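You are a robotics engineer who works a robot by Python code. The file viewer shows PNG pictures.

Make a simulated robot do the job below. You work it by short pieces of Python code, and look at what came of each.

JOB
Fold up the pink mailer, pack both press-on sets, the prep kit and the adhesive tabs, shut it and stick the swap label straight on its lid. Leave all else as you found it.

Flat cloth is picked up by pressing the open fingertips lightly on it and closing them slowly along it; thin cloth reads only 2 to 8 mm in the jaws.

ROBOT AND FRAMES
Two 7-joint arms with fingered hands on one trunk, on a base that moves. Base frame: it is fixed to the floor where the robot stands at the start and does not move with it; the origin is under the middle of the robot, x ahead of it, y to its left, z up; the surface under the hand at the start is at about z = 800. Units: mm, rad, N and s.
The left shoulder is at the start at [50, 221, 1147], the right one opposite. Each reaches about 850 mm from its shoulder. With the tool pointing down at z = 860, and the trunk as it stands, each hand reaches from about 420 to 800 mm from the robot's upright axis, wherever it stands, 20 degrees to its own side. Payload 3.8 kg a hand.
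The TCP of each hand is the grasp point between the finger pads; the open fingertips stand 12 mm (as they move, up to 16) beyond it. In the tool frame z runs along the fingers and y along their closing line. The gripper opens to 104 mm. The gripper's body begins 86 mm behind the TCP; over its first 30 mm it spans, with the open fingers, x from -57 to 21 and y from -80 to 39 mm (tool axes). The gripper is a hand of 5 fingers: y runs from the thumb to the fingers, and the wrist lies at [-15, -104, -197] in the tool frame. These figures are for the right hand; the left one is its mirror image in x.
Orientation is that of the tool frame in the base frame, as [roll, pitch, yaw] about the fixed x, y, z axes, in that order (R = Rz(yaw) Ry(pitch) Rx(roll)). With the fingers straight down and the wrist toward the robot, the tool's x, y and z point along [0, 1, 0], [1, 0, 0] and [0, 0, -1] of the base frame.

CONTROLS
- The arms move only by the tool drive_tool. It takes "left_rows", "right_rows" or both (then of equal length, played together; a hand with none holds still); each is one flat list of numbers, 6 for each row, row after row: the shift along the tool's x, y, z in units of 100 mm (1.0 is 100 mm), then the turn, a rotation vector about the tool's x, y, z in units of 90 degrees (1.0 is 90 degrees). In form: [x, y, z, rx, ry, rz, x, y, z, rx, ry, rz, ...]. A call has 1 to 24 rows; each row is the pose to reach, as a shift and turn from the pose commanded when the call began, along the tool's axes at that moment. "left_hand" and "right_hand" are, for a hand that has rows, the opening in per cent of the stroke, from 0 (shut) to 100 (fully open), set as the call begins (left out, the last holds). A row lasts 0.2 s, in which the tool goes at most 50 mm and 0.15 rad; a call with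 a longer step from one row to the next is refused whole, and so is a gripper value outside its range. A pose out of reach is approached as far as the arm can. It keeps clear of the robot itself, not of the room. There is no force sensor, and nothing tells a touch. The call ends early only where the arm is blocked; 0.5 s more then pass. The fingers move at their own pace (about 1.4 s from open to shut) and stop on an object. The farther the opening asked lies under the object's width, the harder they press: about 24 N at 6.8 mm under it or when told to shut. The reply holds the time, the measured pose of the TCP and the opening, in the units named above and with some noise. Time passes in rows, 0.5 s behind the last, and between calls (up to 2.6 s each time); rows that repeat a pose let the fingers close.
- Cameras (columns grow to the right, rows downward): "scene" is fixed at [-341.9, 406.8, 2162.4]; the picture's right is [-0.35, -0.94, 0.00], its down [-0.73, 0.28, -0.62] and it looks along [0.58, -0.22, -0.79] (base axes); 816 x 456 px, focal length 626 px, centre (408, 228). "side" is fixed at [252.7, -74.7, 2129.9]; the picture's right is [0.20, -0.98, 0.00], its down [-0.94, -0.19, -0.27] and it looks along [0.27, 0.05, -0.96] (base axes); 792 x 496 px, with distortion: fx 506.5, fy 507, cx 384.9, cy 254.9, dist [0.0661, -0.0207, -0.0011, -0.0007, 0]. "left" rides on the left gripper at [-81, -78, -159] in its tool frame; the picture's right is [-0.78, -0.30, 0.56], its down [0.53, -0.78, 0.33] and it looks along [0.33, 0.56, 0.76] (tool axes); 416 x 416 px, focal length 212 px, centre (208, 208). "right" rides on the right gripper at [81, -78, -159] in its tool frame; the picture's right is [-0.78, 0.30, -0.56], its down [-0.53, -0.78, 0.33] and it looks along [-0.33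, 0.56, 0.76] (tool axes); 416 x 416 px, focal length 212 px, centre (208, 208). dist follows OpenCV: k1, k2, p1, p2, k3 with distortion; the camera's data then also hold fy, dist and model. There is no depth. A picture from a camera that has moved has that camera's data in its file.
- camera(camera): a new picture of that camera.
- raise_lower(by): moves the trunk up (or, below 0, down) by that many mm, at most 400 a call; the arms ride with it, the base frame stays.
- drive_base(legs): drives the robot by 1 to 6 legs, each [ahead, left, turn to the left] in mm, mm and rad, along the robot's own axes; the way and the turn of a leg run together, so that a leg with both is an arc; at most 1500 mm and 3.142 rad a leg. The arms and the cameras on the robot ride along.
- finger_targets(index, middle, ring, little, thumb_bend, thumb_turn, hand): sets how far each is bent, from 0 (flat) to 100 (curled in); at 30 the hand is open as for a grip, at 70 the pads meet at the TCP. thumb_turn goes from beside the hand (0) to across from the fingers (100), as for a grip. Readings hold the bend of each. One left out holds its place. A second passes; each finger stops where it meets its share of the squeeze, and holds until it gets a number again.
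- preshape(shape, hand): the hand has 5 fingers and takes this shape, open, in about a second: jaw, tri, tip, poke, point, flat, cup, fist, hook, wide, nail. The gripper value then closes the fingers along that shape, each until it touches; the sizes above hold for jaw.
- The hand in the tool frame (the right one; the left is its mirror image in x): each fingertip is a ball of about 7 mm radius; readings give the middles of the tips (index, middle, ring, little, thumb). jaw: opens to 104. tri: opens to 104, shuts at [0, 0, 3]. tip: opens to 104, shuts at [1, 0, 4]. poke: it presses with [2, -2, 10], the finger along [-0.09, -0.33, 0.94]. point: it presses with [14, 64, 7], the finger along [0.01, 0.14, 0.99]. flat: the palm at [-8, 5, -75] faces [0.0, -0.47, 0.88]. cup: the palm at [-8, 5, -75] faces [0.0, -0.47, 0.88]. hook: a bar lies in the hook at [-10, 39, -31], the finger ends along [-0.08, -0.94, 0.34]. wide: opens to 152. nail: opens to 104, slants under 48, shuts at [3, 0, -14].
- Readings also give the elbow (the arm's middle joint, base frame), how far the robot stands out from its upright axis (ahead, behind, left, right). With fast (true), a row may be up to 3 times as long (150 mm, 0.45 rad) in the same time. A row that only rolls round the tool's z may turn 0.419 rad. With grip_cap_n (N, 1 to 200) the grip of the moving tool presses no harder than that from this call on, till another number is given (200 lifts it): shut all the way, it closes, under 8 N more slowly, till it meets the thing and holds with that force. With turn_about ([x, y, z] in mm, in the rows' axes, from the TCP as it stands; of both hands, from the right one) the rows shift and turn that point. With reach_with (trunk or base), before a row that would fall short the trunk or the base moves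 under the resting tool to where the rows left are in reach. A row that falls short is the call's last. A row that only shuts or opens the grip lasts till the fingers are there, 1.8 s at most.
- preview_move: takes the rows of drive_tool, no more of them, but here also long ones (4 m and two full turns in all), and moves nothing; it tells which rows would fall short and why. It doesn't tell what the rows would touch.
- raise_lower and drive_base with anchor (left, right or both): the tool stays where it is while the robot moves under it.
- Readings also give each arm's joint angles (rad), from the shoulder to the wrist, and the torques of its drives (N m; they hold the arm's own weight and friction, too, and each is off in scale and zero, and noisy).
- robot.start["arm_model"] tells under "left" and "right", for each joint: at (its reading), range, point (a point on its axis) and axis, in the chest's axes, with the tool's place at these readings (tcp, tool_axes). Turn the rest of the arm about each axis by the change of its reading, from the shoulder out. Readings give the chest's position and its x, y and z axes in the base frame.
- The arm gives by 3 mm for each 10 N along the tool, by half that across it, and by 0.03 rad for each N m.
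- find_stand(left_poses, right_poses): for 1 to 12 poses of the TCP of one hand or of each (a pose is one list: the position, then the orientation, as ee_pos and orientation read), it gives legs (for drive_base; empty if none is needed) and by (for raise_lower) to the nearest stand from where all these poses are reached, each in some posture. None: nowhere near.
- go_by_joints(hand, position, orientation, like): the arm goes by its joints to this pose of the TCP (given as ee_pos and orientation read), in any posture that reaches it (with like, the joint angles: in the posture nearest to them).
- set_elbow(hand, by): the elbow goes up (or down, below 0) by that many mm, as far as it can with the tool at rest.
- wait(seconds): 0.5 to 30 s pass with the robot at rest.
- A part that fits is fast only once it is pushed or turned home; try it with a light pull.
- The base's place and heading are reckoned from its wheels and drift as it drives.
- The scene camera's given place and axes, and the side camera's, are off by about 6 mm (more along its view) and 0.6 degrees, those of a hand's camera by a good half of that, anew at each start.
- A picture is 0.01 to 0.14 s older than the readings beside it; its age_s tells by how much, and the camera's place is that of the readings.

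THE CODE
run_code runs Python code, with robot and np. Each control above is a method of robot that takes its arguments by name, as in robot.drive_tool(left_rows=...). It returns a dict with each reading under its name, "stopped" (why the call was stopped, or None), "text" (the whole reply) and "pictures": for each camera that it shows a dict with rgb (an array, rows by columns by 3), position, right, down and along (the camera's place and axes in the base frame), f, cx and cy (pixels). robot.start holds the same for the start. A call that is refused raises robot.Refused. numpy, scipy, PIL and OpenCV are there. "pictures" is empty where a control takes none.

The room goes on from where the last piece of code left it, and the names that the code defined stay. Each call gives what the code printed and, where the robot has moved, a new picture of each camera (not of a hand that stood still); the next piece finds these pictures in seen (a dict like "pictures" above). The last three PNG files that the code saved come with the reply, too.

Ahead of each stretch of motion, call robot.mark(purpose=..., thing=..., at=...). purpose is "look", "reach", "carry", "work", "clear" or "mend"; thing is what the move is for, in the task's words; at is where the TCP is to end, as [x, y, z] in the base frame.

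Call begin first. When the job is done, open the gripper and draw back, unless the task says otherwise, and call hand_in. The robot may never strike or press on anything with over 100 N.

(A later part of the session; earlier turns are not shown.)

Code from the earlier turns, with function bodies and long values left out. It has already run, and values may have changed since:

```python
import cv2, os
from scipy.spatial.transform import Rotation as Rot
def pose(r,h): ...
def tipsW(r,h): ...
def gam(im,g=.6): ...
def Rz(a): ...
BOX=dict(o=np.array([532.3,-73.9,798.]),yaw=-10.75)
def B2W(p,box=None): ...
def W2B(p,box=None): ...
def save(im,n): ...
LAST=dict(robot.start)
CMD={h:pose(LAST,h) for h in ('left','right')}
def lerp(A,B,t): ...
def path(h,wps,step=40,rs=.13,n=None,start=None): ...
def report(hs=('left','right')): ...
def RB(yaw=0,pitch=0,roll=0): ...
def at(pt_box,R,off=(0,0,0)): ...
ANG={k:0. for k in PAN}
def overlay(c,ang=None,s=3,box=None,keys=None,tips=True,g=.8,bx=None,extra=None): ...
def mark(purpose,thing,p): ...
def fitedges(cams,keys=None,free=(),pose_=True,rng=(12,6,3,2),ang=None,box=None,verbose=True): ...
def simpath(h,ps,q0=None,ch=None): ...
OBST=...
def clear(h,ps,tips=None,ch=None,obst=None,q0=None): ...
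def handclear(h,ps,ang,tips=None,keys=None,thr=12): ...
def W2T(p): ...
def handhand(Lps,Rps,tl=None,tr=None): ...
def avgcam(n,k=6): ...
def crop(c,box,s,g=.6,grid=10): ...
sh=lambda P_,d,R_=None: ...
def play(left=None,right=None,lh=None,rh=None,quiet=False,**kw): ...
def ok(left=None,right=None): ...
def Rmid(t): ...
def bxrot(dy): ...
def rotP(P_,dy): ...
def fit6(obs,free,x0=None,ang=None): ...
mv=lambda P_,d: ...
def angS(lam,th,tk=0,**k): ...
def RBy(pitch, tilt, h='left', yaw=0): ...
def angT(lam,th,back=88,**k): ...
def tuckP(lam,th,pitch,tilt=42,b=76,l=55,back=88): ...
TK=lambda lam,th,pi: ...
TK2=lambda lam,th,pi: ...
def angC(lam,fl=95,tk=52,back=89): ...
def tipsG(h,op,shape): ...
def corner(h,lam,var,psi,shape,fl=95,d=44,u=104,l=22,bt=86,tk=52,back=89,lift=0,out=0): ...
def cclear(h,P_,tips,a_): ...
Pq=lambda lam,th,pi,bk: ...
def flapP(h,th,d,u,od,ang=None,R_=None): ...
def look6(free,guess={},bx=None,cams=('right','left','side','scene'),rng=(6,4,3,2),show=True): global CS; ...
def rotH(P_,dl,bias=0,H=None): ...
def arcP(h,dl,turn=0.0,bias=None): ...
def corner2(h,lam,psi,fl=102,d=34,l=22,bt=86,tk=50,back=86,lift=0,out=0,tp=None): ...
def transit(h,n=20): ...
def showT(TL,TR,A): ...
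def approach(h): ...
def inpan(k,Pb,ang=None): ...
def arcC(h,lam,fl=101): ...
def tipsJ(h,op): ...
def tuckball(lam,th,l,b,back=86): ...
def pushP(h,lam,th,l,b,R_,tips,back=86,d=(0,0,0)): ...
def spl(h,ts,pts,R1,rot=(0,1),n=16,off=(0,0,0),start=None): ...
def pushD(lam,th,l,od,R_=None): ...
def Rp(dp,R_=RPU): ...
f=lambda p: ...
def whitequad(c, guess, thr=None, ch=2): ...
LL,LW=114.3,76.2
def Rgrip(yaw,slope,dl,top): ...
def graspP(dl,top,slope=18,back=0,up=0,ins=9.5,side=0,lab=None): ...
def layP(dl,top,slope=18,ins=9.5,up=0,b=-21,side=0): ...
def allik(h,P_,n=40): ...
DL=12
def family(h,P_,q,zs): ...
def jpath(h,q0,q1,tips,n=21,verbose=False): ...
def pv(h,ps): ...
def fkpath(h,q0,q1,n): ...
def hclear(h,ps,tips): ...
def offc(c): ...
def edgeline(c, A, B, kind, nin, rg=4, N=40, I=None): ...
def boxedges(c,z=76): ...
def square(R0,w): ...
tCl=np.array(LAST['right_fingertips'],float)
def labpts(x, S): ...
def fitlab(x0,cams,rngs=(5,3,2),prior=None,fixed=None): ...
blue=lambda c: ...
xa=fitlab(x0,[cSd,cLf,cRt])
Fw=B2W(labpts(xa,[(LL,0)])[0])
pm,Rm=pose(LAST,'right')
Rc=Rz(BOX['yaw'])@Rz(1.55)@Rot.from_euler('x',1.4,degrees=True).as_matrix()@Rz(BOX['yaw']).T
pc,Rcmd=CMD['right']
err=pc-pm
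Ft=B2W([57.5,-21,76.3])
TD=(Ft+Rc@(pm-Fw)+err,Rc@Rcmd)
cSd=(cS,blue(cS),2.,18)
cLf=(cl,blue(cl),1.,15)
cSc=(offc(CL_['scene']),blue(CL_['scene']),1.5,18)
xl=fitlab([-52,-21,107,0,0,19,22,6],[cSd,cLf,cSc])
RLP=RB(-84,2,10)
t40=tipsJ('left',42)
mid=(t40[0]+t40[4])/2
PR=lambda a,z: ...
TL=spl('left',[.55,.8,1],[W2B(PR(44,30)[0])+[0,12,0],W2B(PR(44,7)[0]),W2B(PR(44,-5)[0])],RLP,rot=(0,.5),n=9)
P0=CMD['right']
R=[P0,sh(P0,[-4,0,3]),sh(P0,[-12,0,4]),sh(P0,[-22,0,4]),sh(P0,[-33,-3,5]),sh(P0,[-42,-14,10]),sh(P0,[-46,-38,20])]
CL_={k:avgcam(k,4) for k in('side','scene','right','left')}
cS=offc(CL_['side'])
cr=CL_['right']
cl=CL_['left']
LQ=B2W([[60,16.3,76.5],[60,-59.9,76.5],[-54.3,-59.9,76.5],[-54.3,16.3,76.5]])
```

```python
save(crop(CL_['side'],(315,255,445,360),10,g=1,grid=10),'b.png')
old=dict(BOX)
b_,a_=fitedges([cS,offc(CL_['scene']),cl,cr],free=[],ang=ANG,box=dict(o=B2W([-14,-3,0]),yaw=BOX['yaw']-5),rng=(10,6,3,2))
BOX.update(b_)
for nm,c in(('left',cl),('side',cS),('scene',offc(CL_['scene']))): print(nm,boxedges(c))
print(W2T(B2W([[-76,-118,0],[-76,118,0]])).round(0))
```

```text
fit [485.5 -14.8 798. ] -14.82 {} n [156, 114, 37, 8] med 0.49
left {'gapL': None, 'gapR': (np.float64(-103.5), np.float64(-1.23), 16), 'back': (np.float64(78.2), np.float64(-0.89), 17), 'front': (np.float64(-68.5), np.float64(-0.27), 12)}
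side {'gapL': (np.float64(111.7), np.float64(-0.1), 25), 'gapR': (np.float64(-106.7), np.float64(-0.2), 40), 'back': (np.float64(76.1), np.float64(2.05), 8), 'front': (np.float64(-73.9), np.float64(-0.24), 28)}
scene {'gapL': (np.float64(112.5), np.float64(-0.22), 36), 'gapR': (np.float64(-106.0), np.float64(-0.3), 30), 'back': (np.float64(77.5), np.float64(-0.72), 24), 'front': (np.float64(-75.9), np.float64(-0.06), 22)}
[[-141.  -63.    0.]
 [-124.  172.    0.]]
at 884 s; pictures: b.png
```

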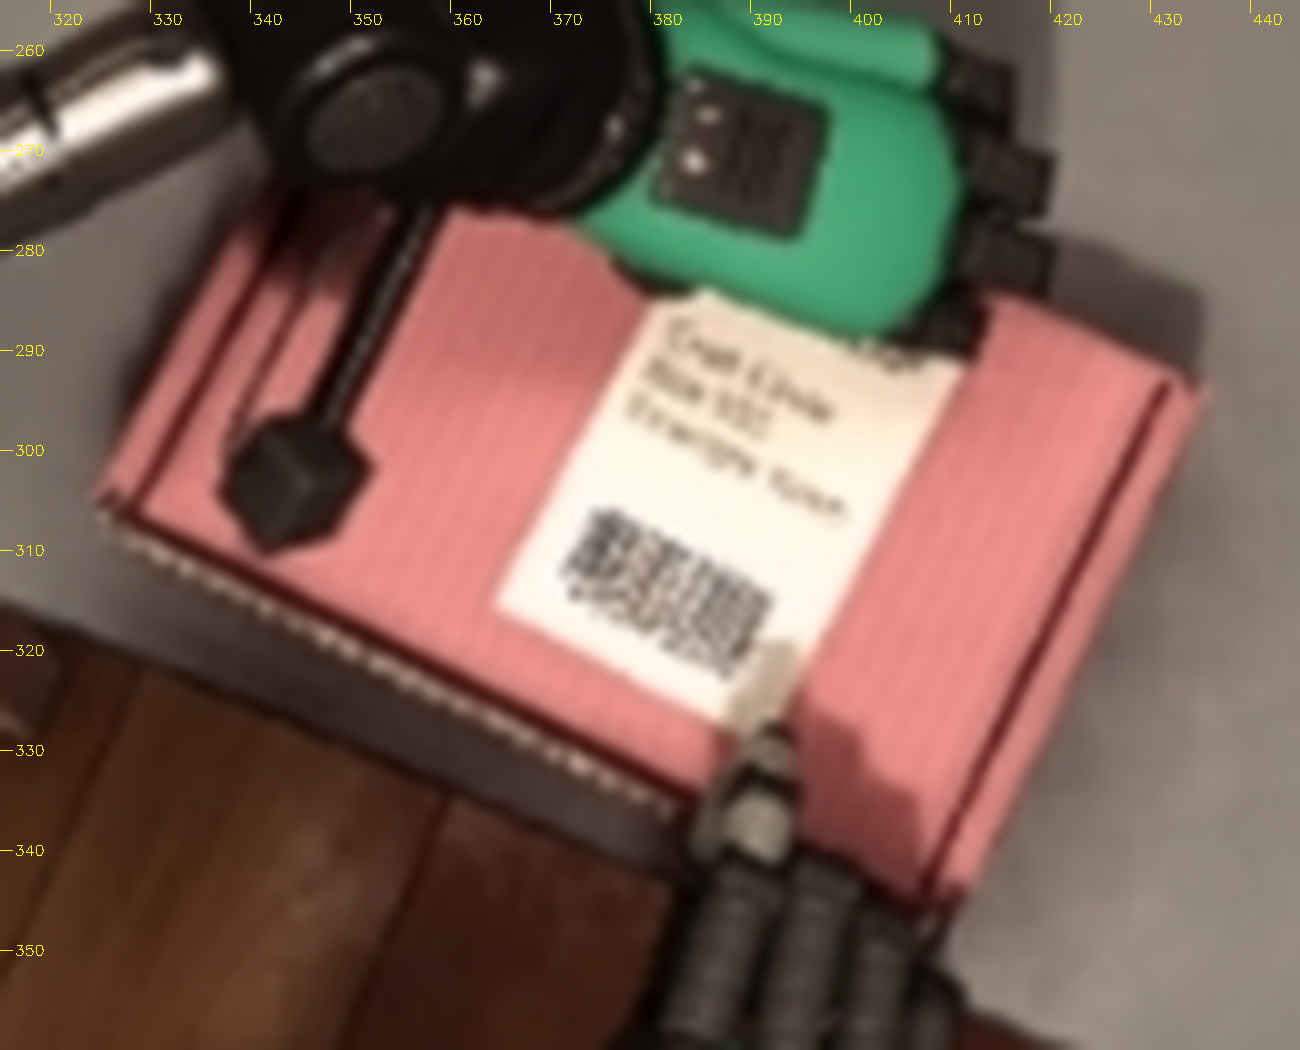

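```python
BOX.update(o=B2W([0.5,2.7,0]),yaw=BOX['yaw']-0.2); OBST['box']=(BOX['o']+[0,0,38],BOX['yaw'],np.array([78.,120,38]))
pf=[.02,.02,3,.02,3,3,3,3]
for nm,cm in(('side',[(cS,blue(cS),2.,18)]),('left',[(cl,blue(cl),1.,15)]),('scene',[(offc(CL_['scene']),blue(CL_['scene']),1.5,18)])):
    print(nm,boxedges(cm[0][0])); xf=fitlab([-55,-21,76.5,0,0,0,0,0],cm,rngs=(7,4,2),prior=pf)
print(W2B(tipsW(LAST,'left')).round(1))
```

```text
side {'gapL': (np.float64(109.1), np.float64(0.22), 22), 'gapR': (np.float64(-109.4), np.float64(0.05), 40), 'back': (np.float64(73.9), np.float64(3.29), 8), 'front': (np.float64(-74.4), np.float64(-0.03), 28)}
lab [-5.407e+01 -2.061e+01  7.652e+01 -1.480e+00  2.000e-02 -1.000e-02
 -1.000e-02 -0.000e+00] n [79] med 0.11 far [[61.2, 14.5, 76.5], [59.2, -61.6, 76.5]]
left {'gapL': None, 'gapR': (np.float64(-106.3), np.float64(-0.9), 39), 'back': (np.float64(77.6), np.float64(-0.76), 19), 'front': (np.float64(-69.0), np.float64(-0.3), 13)}
lab [-5.066e+01 -1.932e+01  7.508e+01 -1.760e+00  2.000e-01 -4.000e-02
 -6.000e-02 -9.000e-02] n [98] med 0.1 far [[64.8, 15.3, 75.3], [62.4, -60.9, 75.1]]
scene {'gapL': (np.float64(109.8), np.float64(-0.09), 37), 'gapR': (np.float64(-108.6), np.float64(-0.28), 30), 'back': (np.float64(77.2), np.float64(-0.5), 25), 'front': (np.float64(-76.4), np.float64(0.0), 27)}
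lab [-5.683e+01 -1.935e+01  7.651e+01 -1.460e+00 -5.000e-02 -4.960e+00
 -1.000e-02 -0.000e+00] n [99] med 0.16 far [[58.3, 15.8, 79.8], [56.3, -60.3, 79.8]]
[[ 57.1 -44.7  85.7]
 [ 73.6 -42.   88.4]
 [ 88.8 -40.7  95.7]
 [102.8 -38.7 110.5]
 [ 53.2   9.9  86.5]]
at 884 s; pictures: none, as the robot has not moved
```

```python
RLP=RB(-84,2,10); PR=lambda a,z:at([a,-21.5,76.3+7+z],RLP,mid)
P0=CMD['left']; pm=pose(LAST,'left')[0]
L=[(pm+[0,0,1.5],P0[1]),(pm+[0,0,9],P0[1]),lerp((pm+[0,0,14],P0[1]),PR(4,14),.4),lerp((pm+[0,0,14],P0[1]),PR(4,14),.8),PR(4,11)]
RE=(np.array([440,-275,945.]),Rgrip(0,18,DL,0)); R=path('right',[RE],n=6); L=L+[L[-1]]
print(hclear('right',R,tipsG('right',40,'tip')),min(handhand([a],[b],t40,tipsG('right',30,'tip')) for a,b in zip(L,R)))
ok(L,R); mark('work','swap label',PR(4,0))
r=play(L,R,rh=50,quiet=True); report()
CL_={k:avgcam(k,4) for k in('side','scene','left')}; cS=offc(CL_['side']); cl=CL_['left']
for nm,cm in(('left',[(cl,blue(cl),1.,15)]),('scene',[(offc(CL_['scene']),blue(CL_['scene']),1.5,18)]),('side',[(cS,blue(cS),2.,18)])):
    print(nm,boxedges(cm[0][0])); xf=fitlab([-55,-21,76.5,-1,0,0,0,0],cm,rngs=(7,4,2),prior=pf)
save(gam(cv2.resize(cl['rgb'],None,fx=3,fy=3,interpolation=cv2.INTER_CUBIC),1),'a.png')
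```

```text
{'box': (16, 0, 38)} 74
every row is in reach
["left joints allow a turn about the tool's z of: [2.443, -3.316]", "right joints allow a turn about the tool's z of: [1.222, -2.967]"]
left box [  4.9 -25.2  98.6] err(box ax) [-1.5 -3.6  0.7] rot [-0.1 -0.1  0.1] open 42.0 q [ 1.41  0.66 -1.34  1.71  1.7  -1.03 -0.86] tq [14.1, 1.09, 6.38, 2.58, 0.28, 0.47, 0.37]
   tips box [[2.1, -53.1, 94.2], [18.7, -51.8, 97.0], [33.9, -51.7, 104.3], [48.0, -50.7, 119.2], [1.5, 3.1, 94.9]] bend [54.0, 54.0, 54.0, 54.0, 54.0, 100.0]
right box [  22.8 -266.8  149.6] err(box ax) [-0.2 -1.   2.6] rot [ 0.4  0.2 -0. ] open 51.6 q [ 0.72  1.51 -1.5   2.32  1.68  1.24 -0.67] tq [4.33, 7.09, 5.97, 3.23, -0.57, 0.82, -0.11]
   tips box [[36.4, -262.8, 179.7], [-14.6, -294.9, 159.4], [-14.6, -314.0, 157.2], [-15.5, -328.3, 159.1], [14.7, -268.3, 116.3]] bend [49.0, 93.0, 95.0, 96.0, 51.0, 100.0]
left {'gapL': None, 'gapR': (np.float64(-108.0), np.float64(-0.95), 30), 'back': (np.float64(76.6), np.float64(-0.24), 15), 'front': (np.float64(-72.5), np.float64(0.11), 33)}
lab [-5.149e+01 -2.022e+01  7.454e+01 -1.740e+00  2.000e-02 -4.000e-02
 -6.000e-02 -5.000e-02] n [70] med 0.09 far [[63.9, 14.4, 74.7], [61.6, -61.8, 74.6]]
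scene {'gapL': (np.float64(110.3), np.float64(-0.27), 32), 'gapR': (np.float64(-108.6), np.float64(-0.09), 40), 'back': (np.float64(76.0), np.float64(-0.03), 13), 'front': (np.float64(-76.3), np.float64(0.09), 28)}
lab [-57.04 -19.7   76.51  -1.14   0.    -0.     0.    -0.  ] n [61] med 0.17 far [[58.0, 16.1, 76.5], [56.5, -60.1, 76.5]]
side {'gapL': (np.float64(109.2), np.float64(0.23), 12), 'gapR': (np.float64(-109.4), np.float64(0.08), 40), 'back': (np.float64(78.0), np.float64(0.85), 22), 'front': (np.float64(-74.4), np.float64(-0.07), 38)}
lab [-54.14 -20.8   76.5   -1.53   0.     0.    -0.    -0.  ] n [50] med 0.1 far [[61.1, 14.2, 76.5], [59.1, -61.9, 76.5]]
at 886 s; pictures: scene, right, left, side, a.png
```

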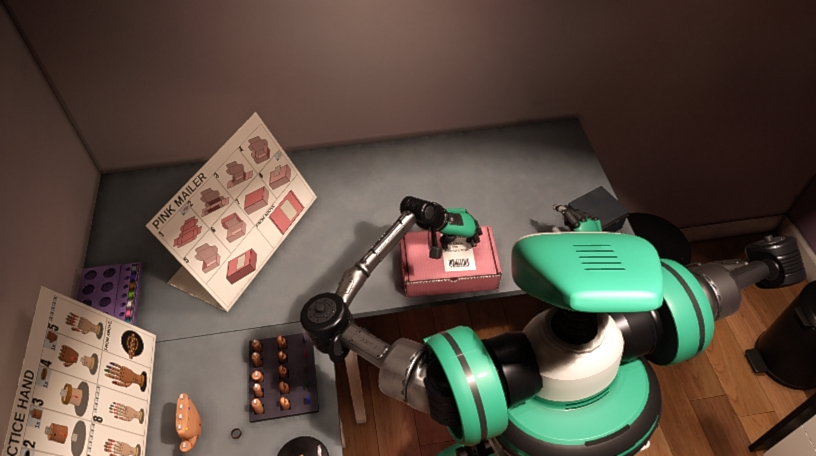

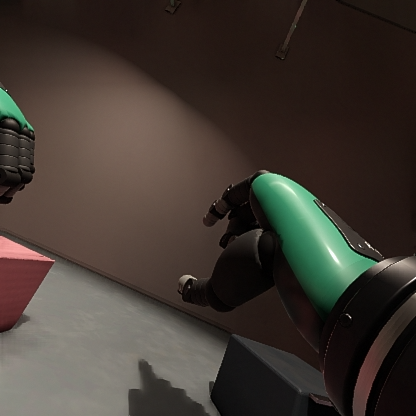

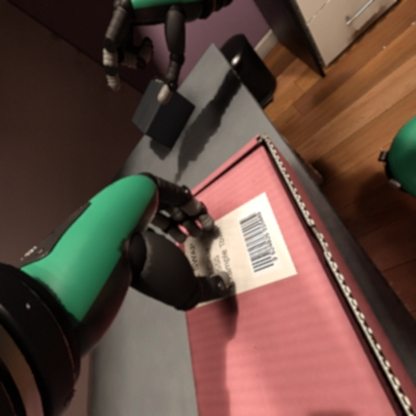

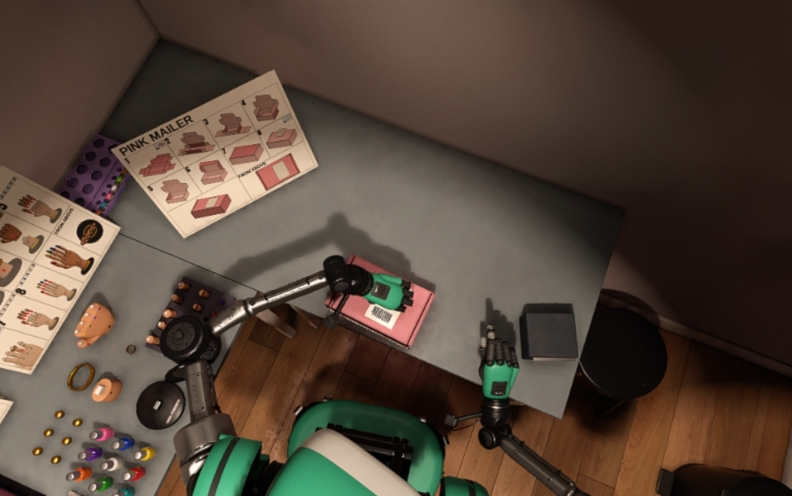

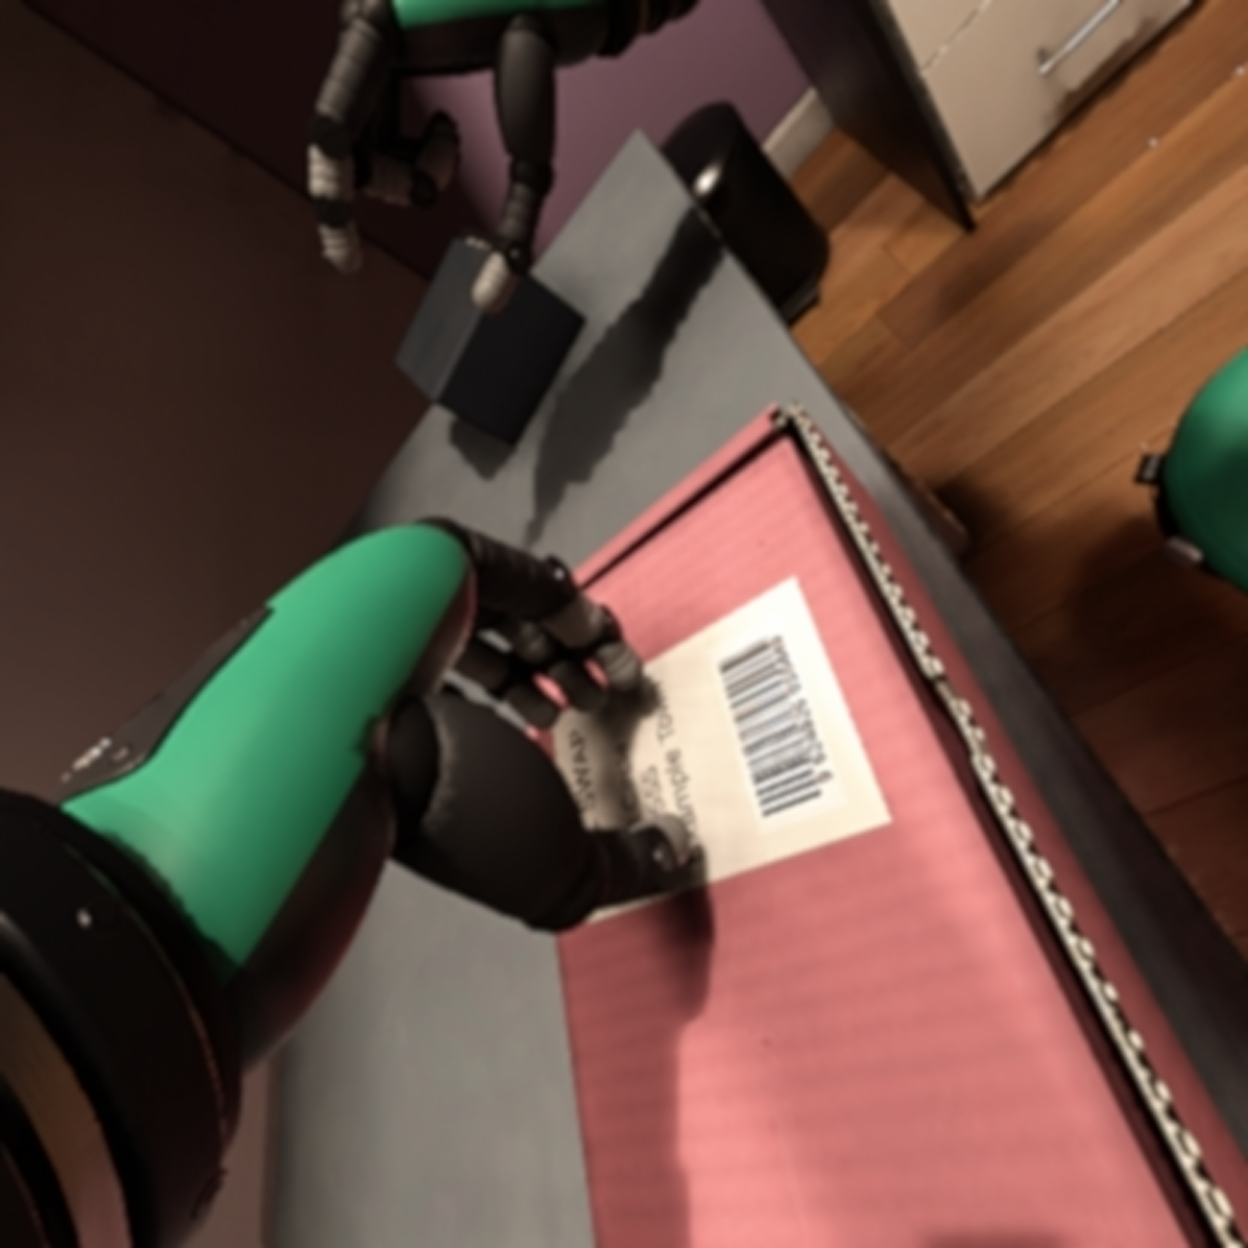

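```python
L=[PR(4,3),PR(4,-5),PR(4,-5),PR(4,-5),PR(3,7),PR(-15,12),PR(-34,9),PR(-37,2),PR(-37,-5),PR(-37,-5),PR(-37,-5)]
ok(L); mark('work','swap label',L[-1]); r=play(L,quiet=True); report(('left',))
Pn=L[-1]; L=[sh(Pn,[d,0,0]) for d in (7,18,31,44,55)]
ok(L); mark('mend','pink mailer',L[-1]); r=play(L,quiet=True); report(('left',))
CL_={k:avgcam(k,3) for k in('side','scene','left','right')}; cS=offc(CL_['side']); cl=CL_['left']
save(gam(cv2.resize(cl['rgb'],None,fx=2.5,fy=2.5,interpolation=cv2.INTER_CUBIC),1),'a.png')
```

```text
every row is in reach
["left joints allow a turn about the tool's z of: [2.618, -2.269]"]
left box [-37.1 -22.6  86.9] err(box ax) [-2.5 -1.   5. ] rot [ 0.4 -0.4  0.3] open 42.0 q [ 1.38  0.76 -1.37  1.89  1.65 -0.98 -0.79] tq [10.04, 1.39, 2.56, 1.48, -0.38, -0.08, 0.23]
   tips box [[-39.9, -50.5, 82.2], [-23.3, -49.1, 85.1], [-8.1, -49.1, 92.5], [6.0, -48.2, 107.3], [-39.6, 5.1, 83.6]] bend [54.0, 54.0, 54.0, 54.0, 54.0, 100.0]
every row is in reach
["left joints allow a turn about the tool's z of: [2.269, -3.491]"]
left box [ 17.8 -24.2  89.6] err(box ax) [-2.7 -2.5  7.7] rot [ 0.7 -0.2  0.4] open 39.9 q [ 1.42  0.61 -1.37  1.64  1.7  -1.02 -0.89] tq [9.61, 2.63, 1.04, 0.47, -1.25, 0.64, -0.25]
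   tips box [[15.0, -52.0, 84.8], [31.6, -50.6, 87.6], [46.9, -50.6, 94.9], [61.0, -49.8, 109.7], [14.9, 4.3, 84.0]] bend [54.0, 54.0, 54.0, 54.0, 56.0, 100.0]
at 890 s; pictures: scene, left, side, a.png
```

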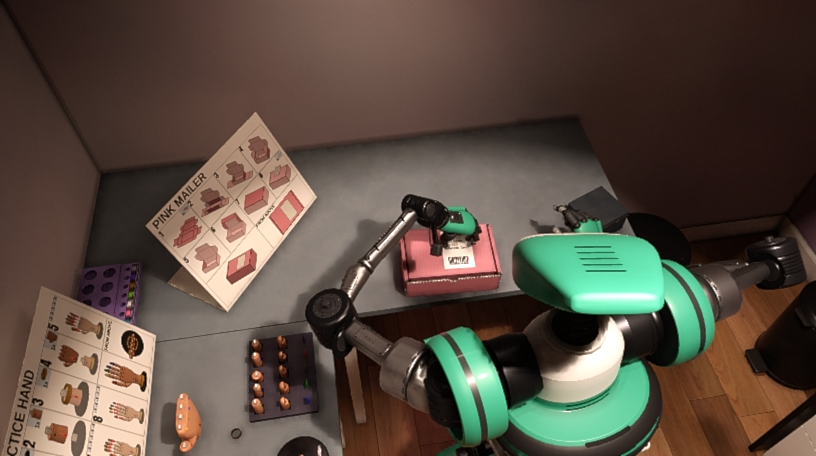

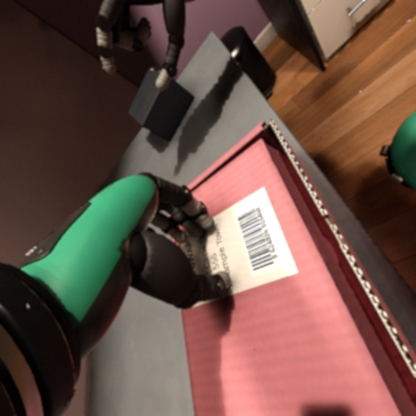

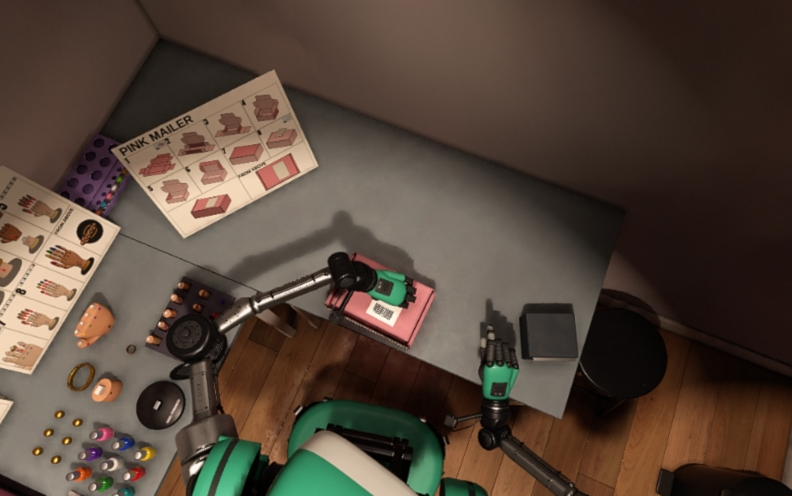

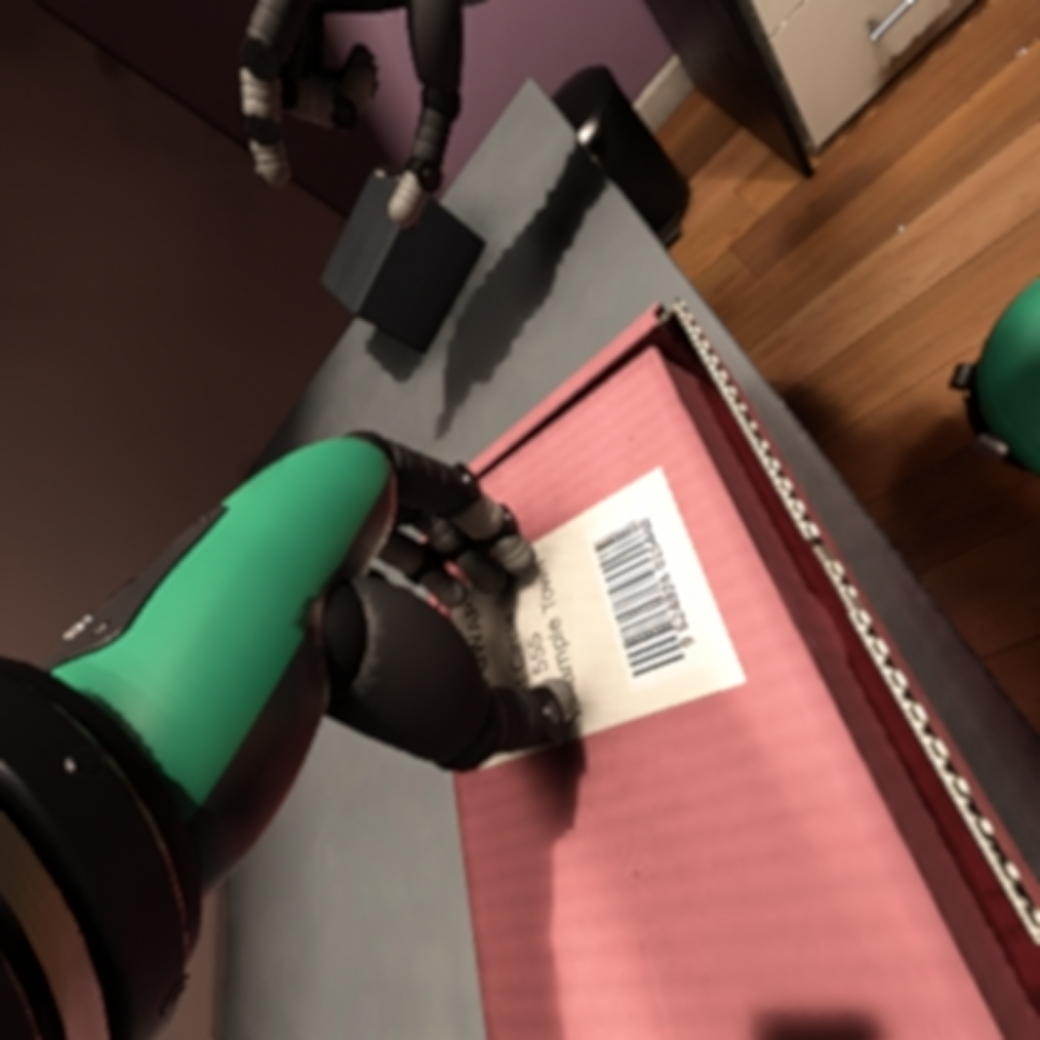

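```python
save(crop(CL_['side'],(315,245,445,360),9,g=.9,grid=10),'b.png')
for nm,c in(('left',cl),('side',cS),('scene',offc(CL_['scene']))): print(nm,boxedges(c),edgeline(c,[84,-100,76],[84,100,76],'out',[-1,0,0],12))
xf=fitlab([-48,-21,75,-1,0,0,0,0],[(cS,blue(cS),2.,18),(cl,blue(cl),1.,15),(offc(CL_['scene']),blue(CL_['scene']),1.5,18)],rngs=(7,4,2),prior=[.02,.02,.02,.02,1,1,1,1])
save(crop(CL_['right'],(0,200,120,350),7,g=.6,grid=10),'a.png')
```

```text
left {'gapL': None, 'gapR': (np.float64(-108.4), np.float64(-0.65), 31), 'back': (np.float64(83.7), np.float64(-0.05), 15), 'front': (np.float64(-68.1), np.float64(-1.39), 21)} (np.float64(85.4), np.float64(0.1), 15)
side {'gapL': (np.float64(108.8), np.float64(-0.01), 15), 'gapR': (np.float64(-109.4), np.float64(0.1), 40), 'back': (np.float64(83.7), np.float64(0.48), 9), 'front': (np.float64(-72.9), np.float64(0.04), 34)} (np.float64(85.7), np.float64(0.73), 22)
scene {'gapL': (np.float64(109.4), np.float64(0.27), 30), 'gapR': (np.float64(-108.6), np.float64(-0.12), 40), 'back': (np.float64(76.7), np.float64(-3.48), 23), 'front': (np.float64(-72.8), np.float64(0.06), 31)} (np.float64(83.7), np.float64(0.41), 13)
lab [-45.59 -20.76  71.63  -1.27   0.14  -5.23  -0.19  -0.13] n [52, 41, 61] med 0.24 far [[69.4, 14.8, 75.4], [67.7, -61.4, 75.2]]
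at 890 s; pictures: b.png, a.png
```

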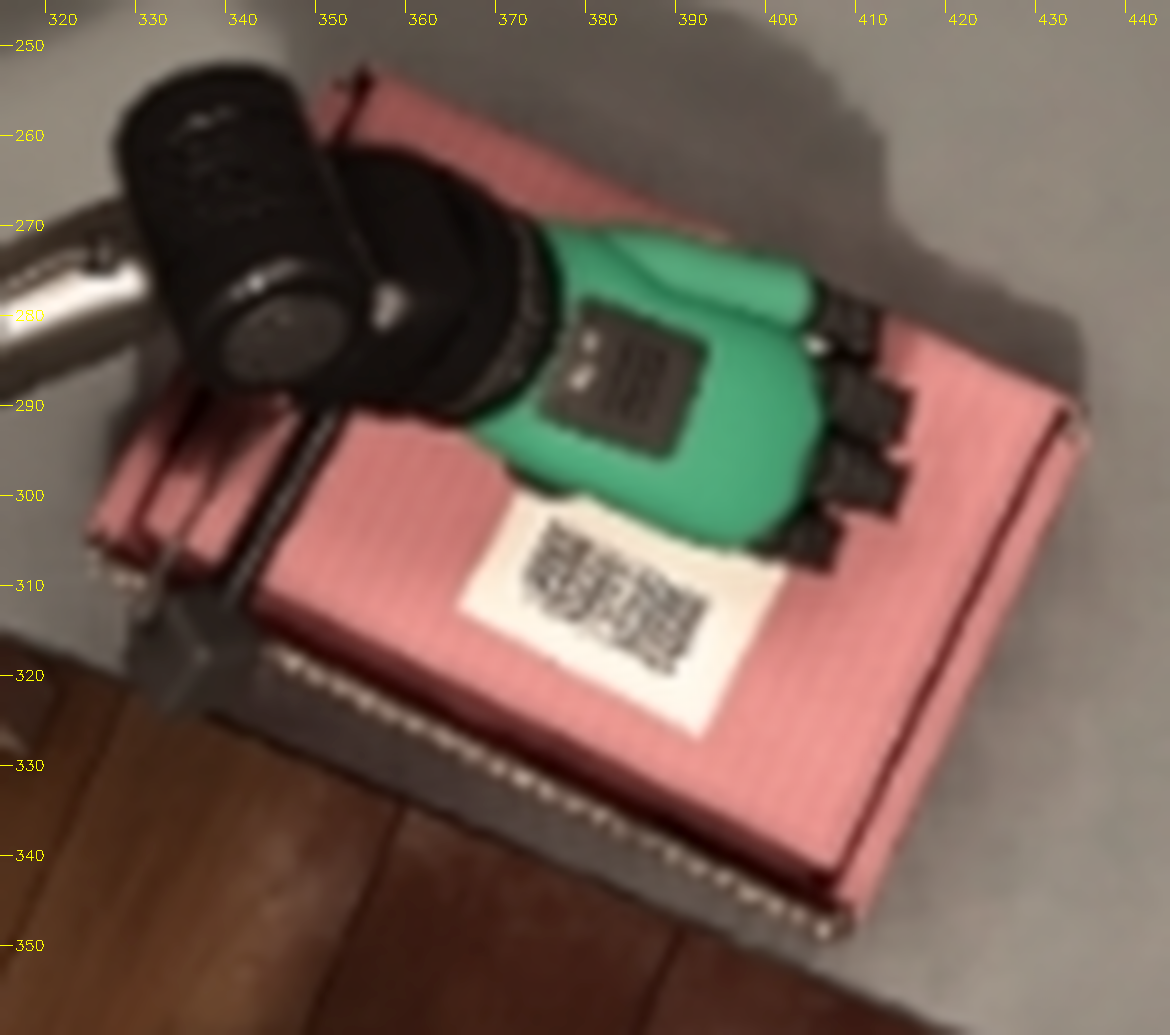

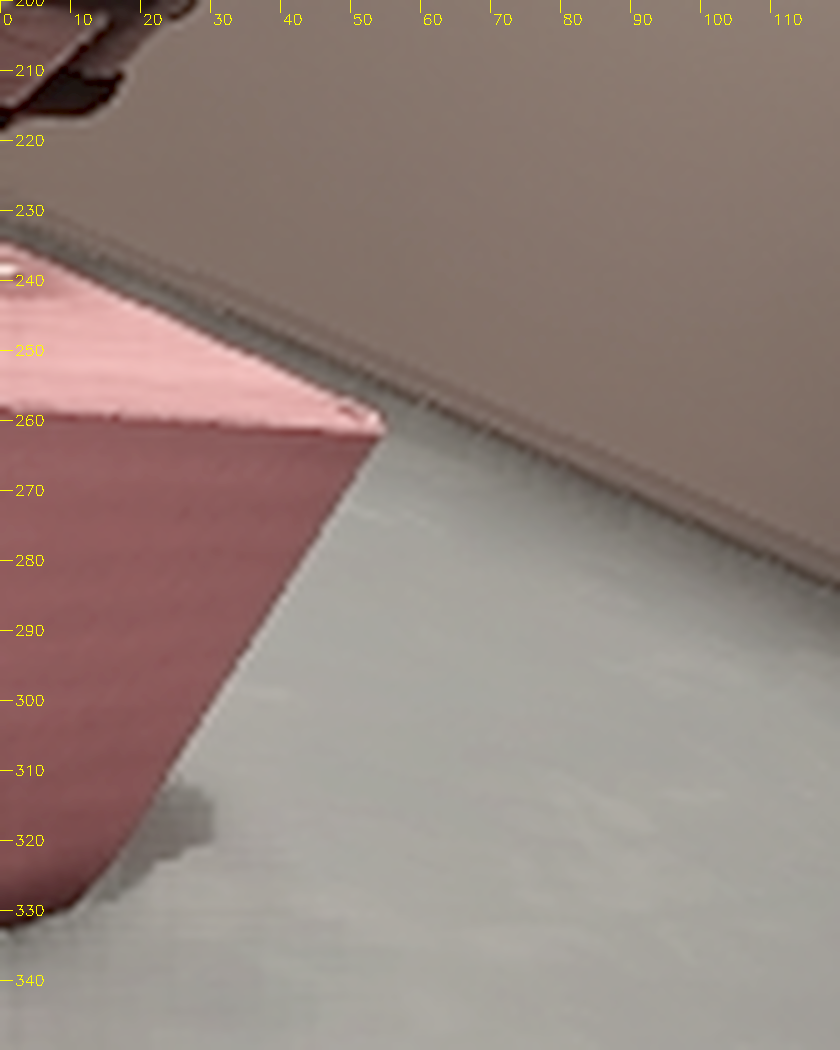

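```python
P0=CMD['left']; L=[sh(P0,[-d,0,0]) for d in (5,10,14,17)]
ok(L); mark('mend','pink mailer lid',L[-1]); r=play(L,quiet=True); report(('left',))
CL_={k:avgcam(k,3) for k in('side','scene','left')}; cS=offc(CL_['side']); cl=CL_['left']
for nm,c in(('left',cl),('side',cS),('scene',offc(CL_['scene']))): print(nm,boxedges(c),edgeline(c,[79,-100,76],[79,100,76],'out',[-1,0,0],12))
xf=fitlab([-53,-21,75,-1,0,0,0,0],[(cS,blue(cS),2.,18),(cl,blue(cl),1.,15),(offc(CL_['scene']),blue(CL_['scene']),1.5,18)],rngs=(7,4,2),prior=[.02,.02,.02,.02,1,1,1,1])
save(gam(cv2.resize(cl['rgb'],None,fx=2.5,fy=2.5,interpolation=cv2.INTER_CUBIC),1),'a.png')
```

```text
every row is in reach
["left joints allow a turn about the tool's z of: [2.443, -3.316]"]
left box [  4.5 -22.7  88.3] err(box ax) [ 1.1 -1.   6.4] rot [-0.  -0.6  0.2] open 41.4 q [ 1.4   0.66 -1.36  1.71  1.69 -1.   -0.87] tq [8.91, 2.13, 1.2, 3.33, 0.21, -1.23, 0.36]
   tips box [[1.2, -51.3, 84.2], [18.3, -49.2, 86.7], [33.5, -49.1, 94.2], [47.5, -48.2, 109.1], [5.8, 5.5, 85.5]] bend [54.0, 54.0, 54.0, 54.0, 54.0, 100.0]
left {'gapL': None, 'gapR': (np.float64(-107.3), np.float64(-0.75), 27), 'back': (np.float64(81.2), np.float64(-1.66), 16), 'front': (np.float64(-73.2), np.float64(0.42), 25)} (np.float64(83.4), np.float64(-0.11), 15)
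side {'gapL': (np.float64(109.1), np.float64(0.4), 10), 'gapR': (np.float64(-109.4), np.float64(0.07), 40), 'back': (np.float64(82.4), np.float64(0.26), 17), 'front': (np.float64(-72.9), np.float64(0.07), 33)} (np.float64(85.2), np.float64(0.77), 22)
scene {'gapL': (np.float64(109.7), np.float64(0.62), 27), 'gapR': (np.float64(-108.6), np.float64(-0.11), 40), 'back': (np.float64(78.8), np.float64(1.6), 15), 'front': (np.float64(-72.9), np.float64(0.25), 30)} (np.float64(79.8), np.float64(2.09), 15)
lab [-4.538e+01 -2.032e+01  7.145e+01 -1.510e+00 -1.170e+00 -1.960e+00
 -1.500e-01 -4.000e-02] n [55, 42, 57] med 0.21 far [[69.9, 14.8, 72.1], [67.9, -61.4, 73.7]]
at 891 s; pictures: scene, left, side, a.png
```

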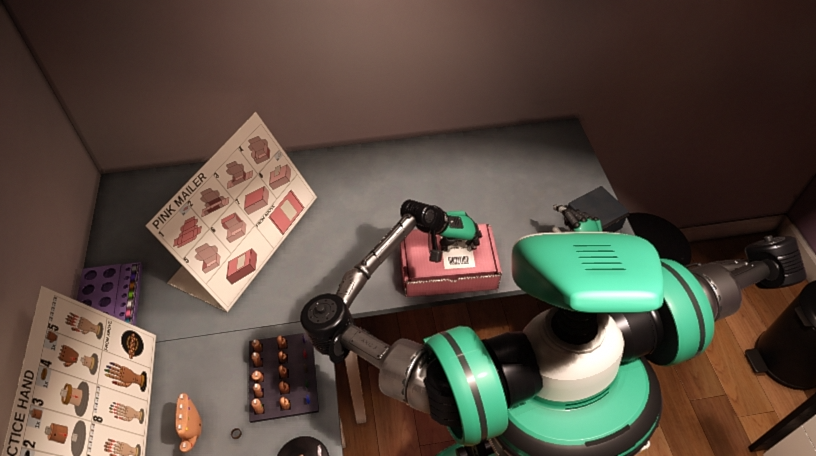

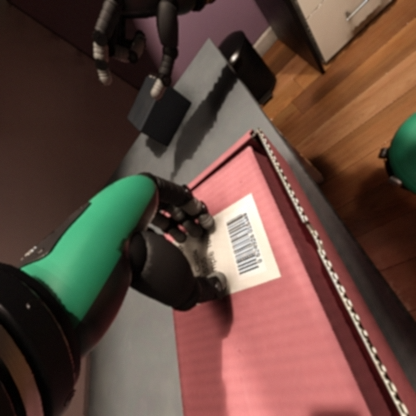

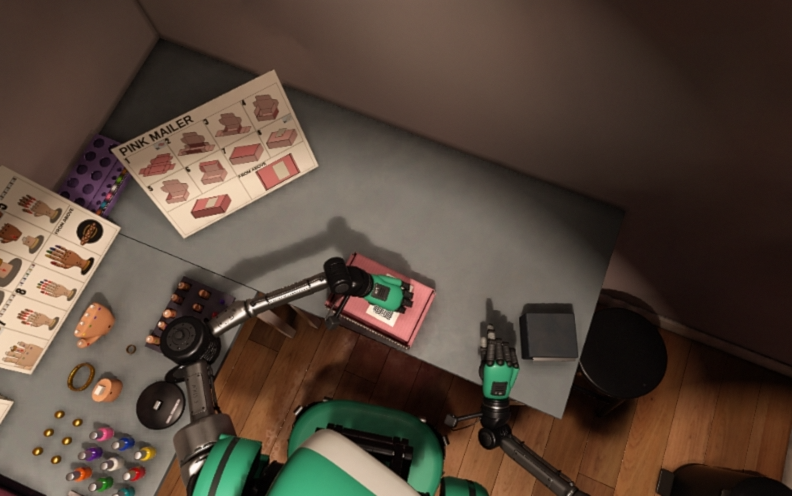

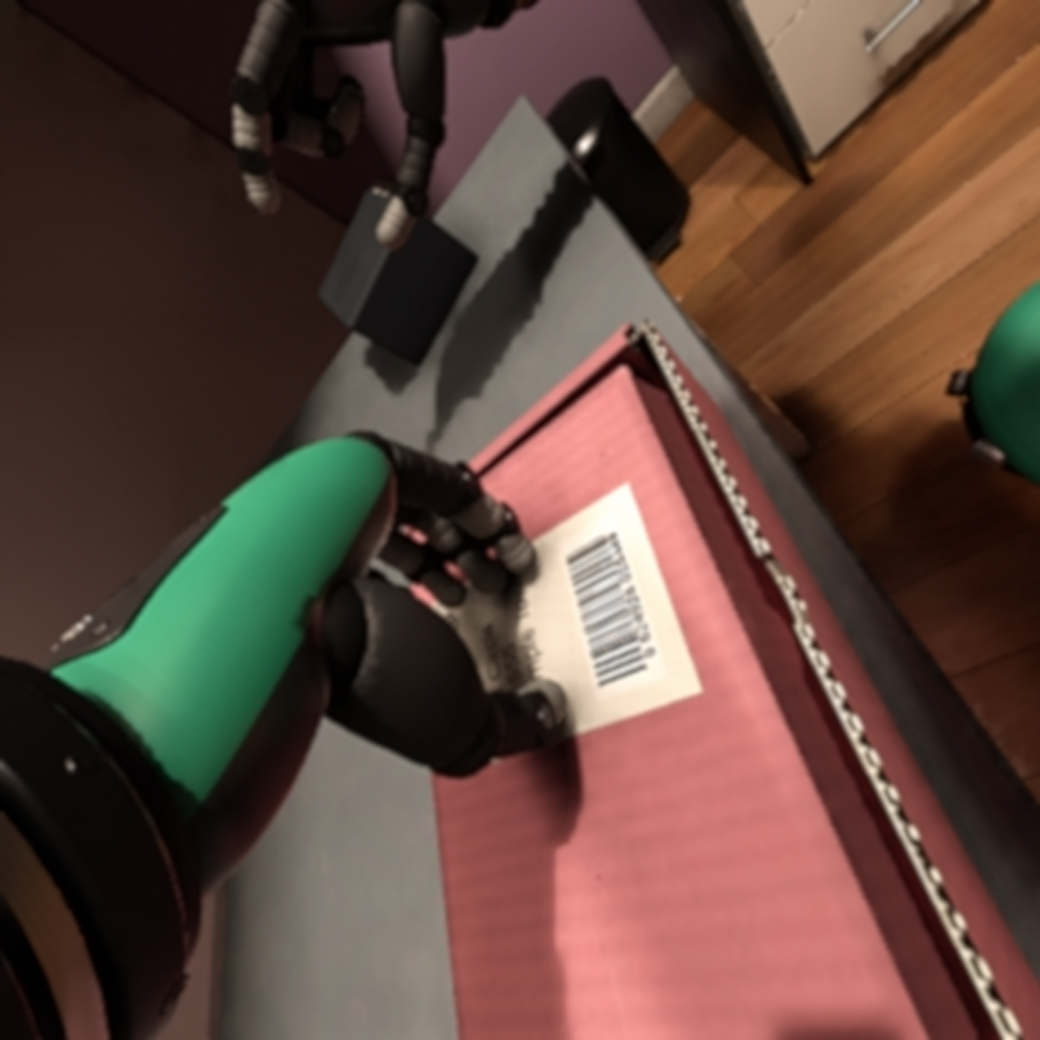

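```python
SHF=35
RLS=RB(-90,1,6); t50=tipsJ('left',55); mid5=(t50[0]+t50[4])/2
LS=at([SHF+76.5+11-5,0,60],RLS,mid5); print(W2B(LS[0]+t50@RLS.T).round(0))
c0=W2B(CMD['left'][0]); l1=W2B(LS[0])
TL=spl('left',[.14,.3,.7,1],[c0+[1,0,12],c0+[14,3,26],[l1[0]-6,l1[1]-2,100],l1],RLS,rot=(.15,.8),n=10)
A83={**ANG,'back':83,'lid':97,'tuck':82}
print([(W2B(p[0]).round(0).tolist(),handclear('left',p,A83,tips=t50,thr=8)) for p in TL])
tR0=tipsG('right',8,'tip')
for dl in (18,30,40):
    RF=Rgrip(BOX['yaw'],18,dl,0); F0=at([-77-8-12,0,48],RF,tR0[0]); F1=at([SHF-77-7.5+5,0,48],RF,tR0[0])
    TR=spl('right',[.4,.75,1],[[-70,-170,135],[-102,-60,85],W2B(F0[0])],RF,rot=(0,.8),n=12)
    o=simpath('right',TR+[F1]); print(dl,hclear('right',TR,tR0),hclear('right',[F1],tR0),o[-2][0].round(2),o[-2][3][5].round(0),pv('right',TR+[F1]))
_=clear('left',TL,tips=t50); print(pv('left',TL))
```

```text
[[115. -35.  60.]
 [131. -35.  61.]
 [147. -36.  67.]
 [161. -35.  84.]
 [120.  35.  60.]]
[([4.0, -22.0, 90.0], {'lid': (4.9, 38)}), ([7.0, -21.0, 100.0], {}), ([17.0, -19.0, 108.0], {}), ([38.0, -15.0, 107.0], {}), ([70.0, -10.0, 106.0], {}), ([99.0, -5.0, 103.0], {}), ([114.0, -2.0, 100.0], {}), ([117.0, -1.0, 93.0], {}), ([119.0, -1.0, 79.0], {}), ([120.0, -0.0, 63.0], {})]
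18 {'table': (22, 11, 38), 'box': (10, 9, 18)} {'table': (18, 0, 38), 'box': (-36, 0, 18)} [ 0.51  0.32 -1.61  1.73  1.58  1.61 -1.3 ] [167.  -6. 793.] every row is in reach
30 {'table': (22, 11, 38), 'box': (11, 10, 18)} {'table': (18, 0, 38), 'box': (-36, 0, 18)} [ 0.54  0.45 -1.63  1.8   1.55  1.46 -1.11] [176. -46. 787.] every row is in reach
40 {'table': (22, 11, 38), 'box': (11, 10, 18)} {'table': (18, 0, 38), 'box': (-36, 0, 18)} [ 0.57  0.54 -1.64  1.82  1.48  1.35 -0.93] [189. -78. 780.] every row is in reach
left n 10 ikerr 0.0 q [ 1.46  0.19 -1.32  0.78  1.88 -1.28 -1.42] elbow [ 333.  212. 1078.] min elbow z 1073 {('box', 'hand'): (3, 0, 38)}
every row is in reach
at 891 s; pictures: scene, side
```

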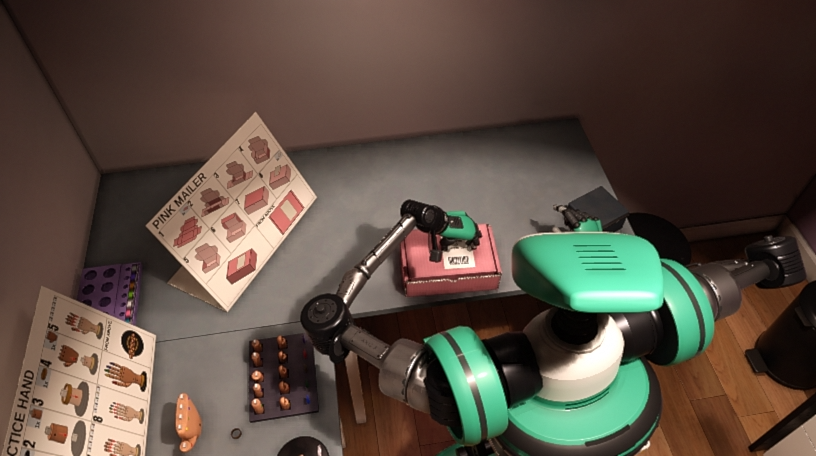

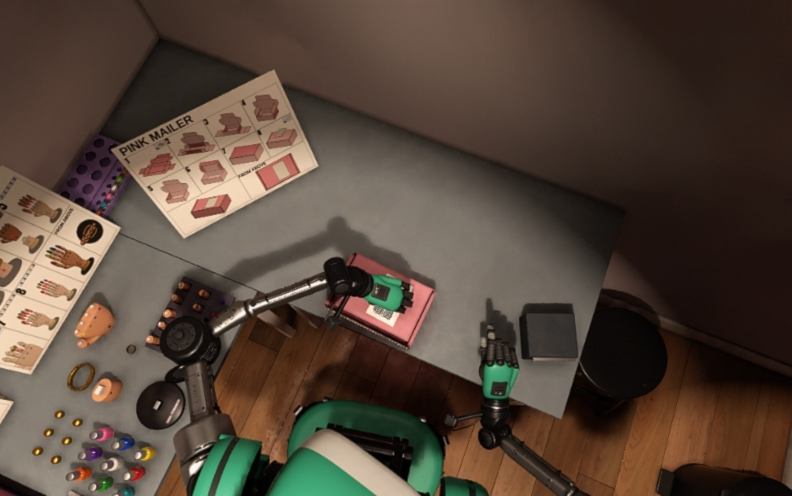

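```python
RLS=RB(-85.5,1,6); LS=at([SHF+76.5+11-4,0,60],RLS,mid5); print(W2B(LS[0]+t50@RLS.T).round(0)[[0,4]])
c0=W2B(CMD['left'][0]); l1=W2B(LS[0])
TL=spl('left',[.14,.3,.7,1],[c0+[1,0,13],c0+[14,3,28],[l1[0]-6,l1[1]-2,102],l1],RLS,rot=(.15,.8),n=12)
tR0=tipsG('right',0,'tip'); RF=Rgrip(BOX['yaw'],23,24,0); F0=at([-77-8-10,0,52],RF,tR0[0]); F1=at([SHF-77-7.5+6,0,52],RF,tR0[0])
TR=spl('right',[.4,.75,1],[[-70,-170,138],[-102,-60,90],W2B(F0[0])],RF,rot=(0,.8),n=12)
print(hclear('right',TR,tR0),hclear('right',[F1],tR0),min(handhand([a],[b],t50,tR0) for a,b in zip(TL,TR)),pv('right',TR+[F1]))
ok(TL,TR); mark('mend','pink mailer',F1)
r=play(TL,TR,lh=53,rh=0,quiet=True); report()
CL_={k:avgcam(k,3) for k in('side','scene','left','right')}; cS=offc(CL_['side']); cl=CL_['left']
for nm,c in(('left',cl),('side',cS)): print(nm,boxedges(c),edgeline(c,[82,-100,76],[82,100,76],'out',[-1,0,0],12))
save(np.hstack([gam(cv2.resize(CL_[k]['rgb'],None,fx=2.2,fy=2.2,interpolation=cv2.INTER_CUBIC),.8) for k in ('right','left')]),'a.png')
```

```text
[[118. -35.  60.]
 [119.  35.  60.]]
{'table': (32, 11, 38), 'box': (9, 10, 18)} {'table': (31, 0, 38), 'box': (-36, 0, 38)} 127 every row is in reach
every row is in reach
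["left joints allow a turn about the tool's z of: [0.175, -3.316]", "right joints allow a turn about the tool's z of: [1.92, -1.92]"]
left box [120.8  -2.5  64.2] err(box ax) [-0.4 -2.2  0.9] rot [-0.1  0.3  0.1] open 56.0 q [ 1.45  0.22 -1.31  0.85  1.84 -1.23 -1.31] tq [17.15, 0.62, 3.4, 3.46, 0.48, 0.27, 0.38]
   tips box [[117.4, -37.7, 59.8], [134.7, -35.3, 62.3], [150.3, -35.0, 67.3], [165.0, -35.8, 81.1], [118.2, 33.7, 60.6]] bend [49.0, 49.0, 49.0, 49.0, 48.0, 100.0]
right box [-106.2   -1.9   47.4] err(box ax) [-4.9 -0.3  0.9] rot [ 0.3 -0.1  0. ] open 0.2 q [ 0.54  0.4  -1.62  1.86  1.67  1.54 -1.26] tq [5.56, -1.75, 4.4, 6.05, -1.0, 0.08, -0.1]
   tips box [[-104.4, 0.9, 46.5], [-146.4, -29.4, 60.2], [-147.1, -47.9, 56.3], [-149.2, -61.9, 56.8], [-107.2, -1.1, 37.6]] bend [70.0, 94.0, 96.0, 97.0, 70.0, 100.0]
left {'gapL': None, 'gapR': (np.float64(-105.4), np.float64(-1.27), 30), 'back': None, 'front': None} (np.float64(86.7), np.float64(-0.26), 28)
side {'gapL': (np.float64(109.1), np.float64(0.01), 27), 'gapR': (np.float64(-109.5), np.float64(0.06), 40), 'back': None, 'front': (np.float64(-72.9), np.float64(0.08), 36)} (np.float64(86.6), np.float64(0.66), 30)
at 894 s; pictures: scene, right, left, side, a.png
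```

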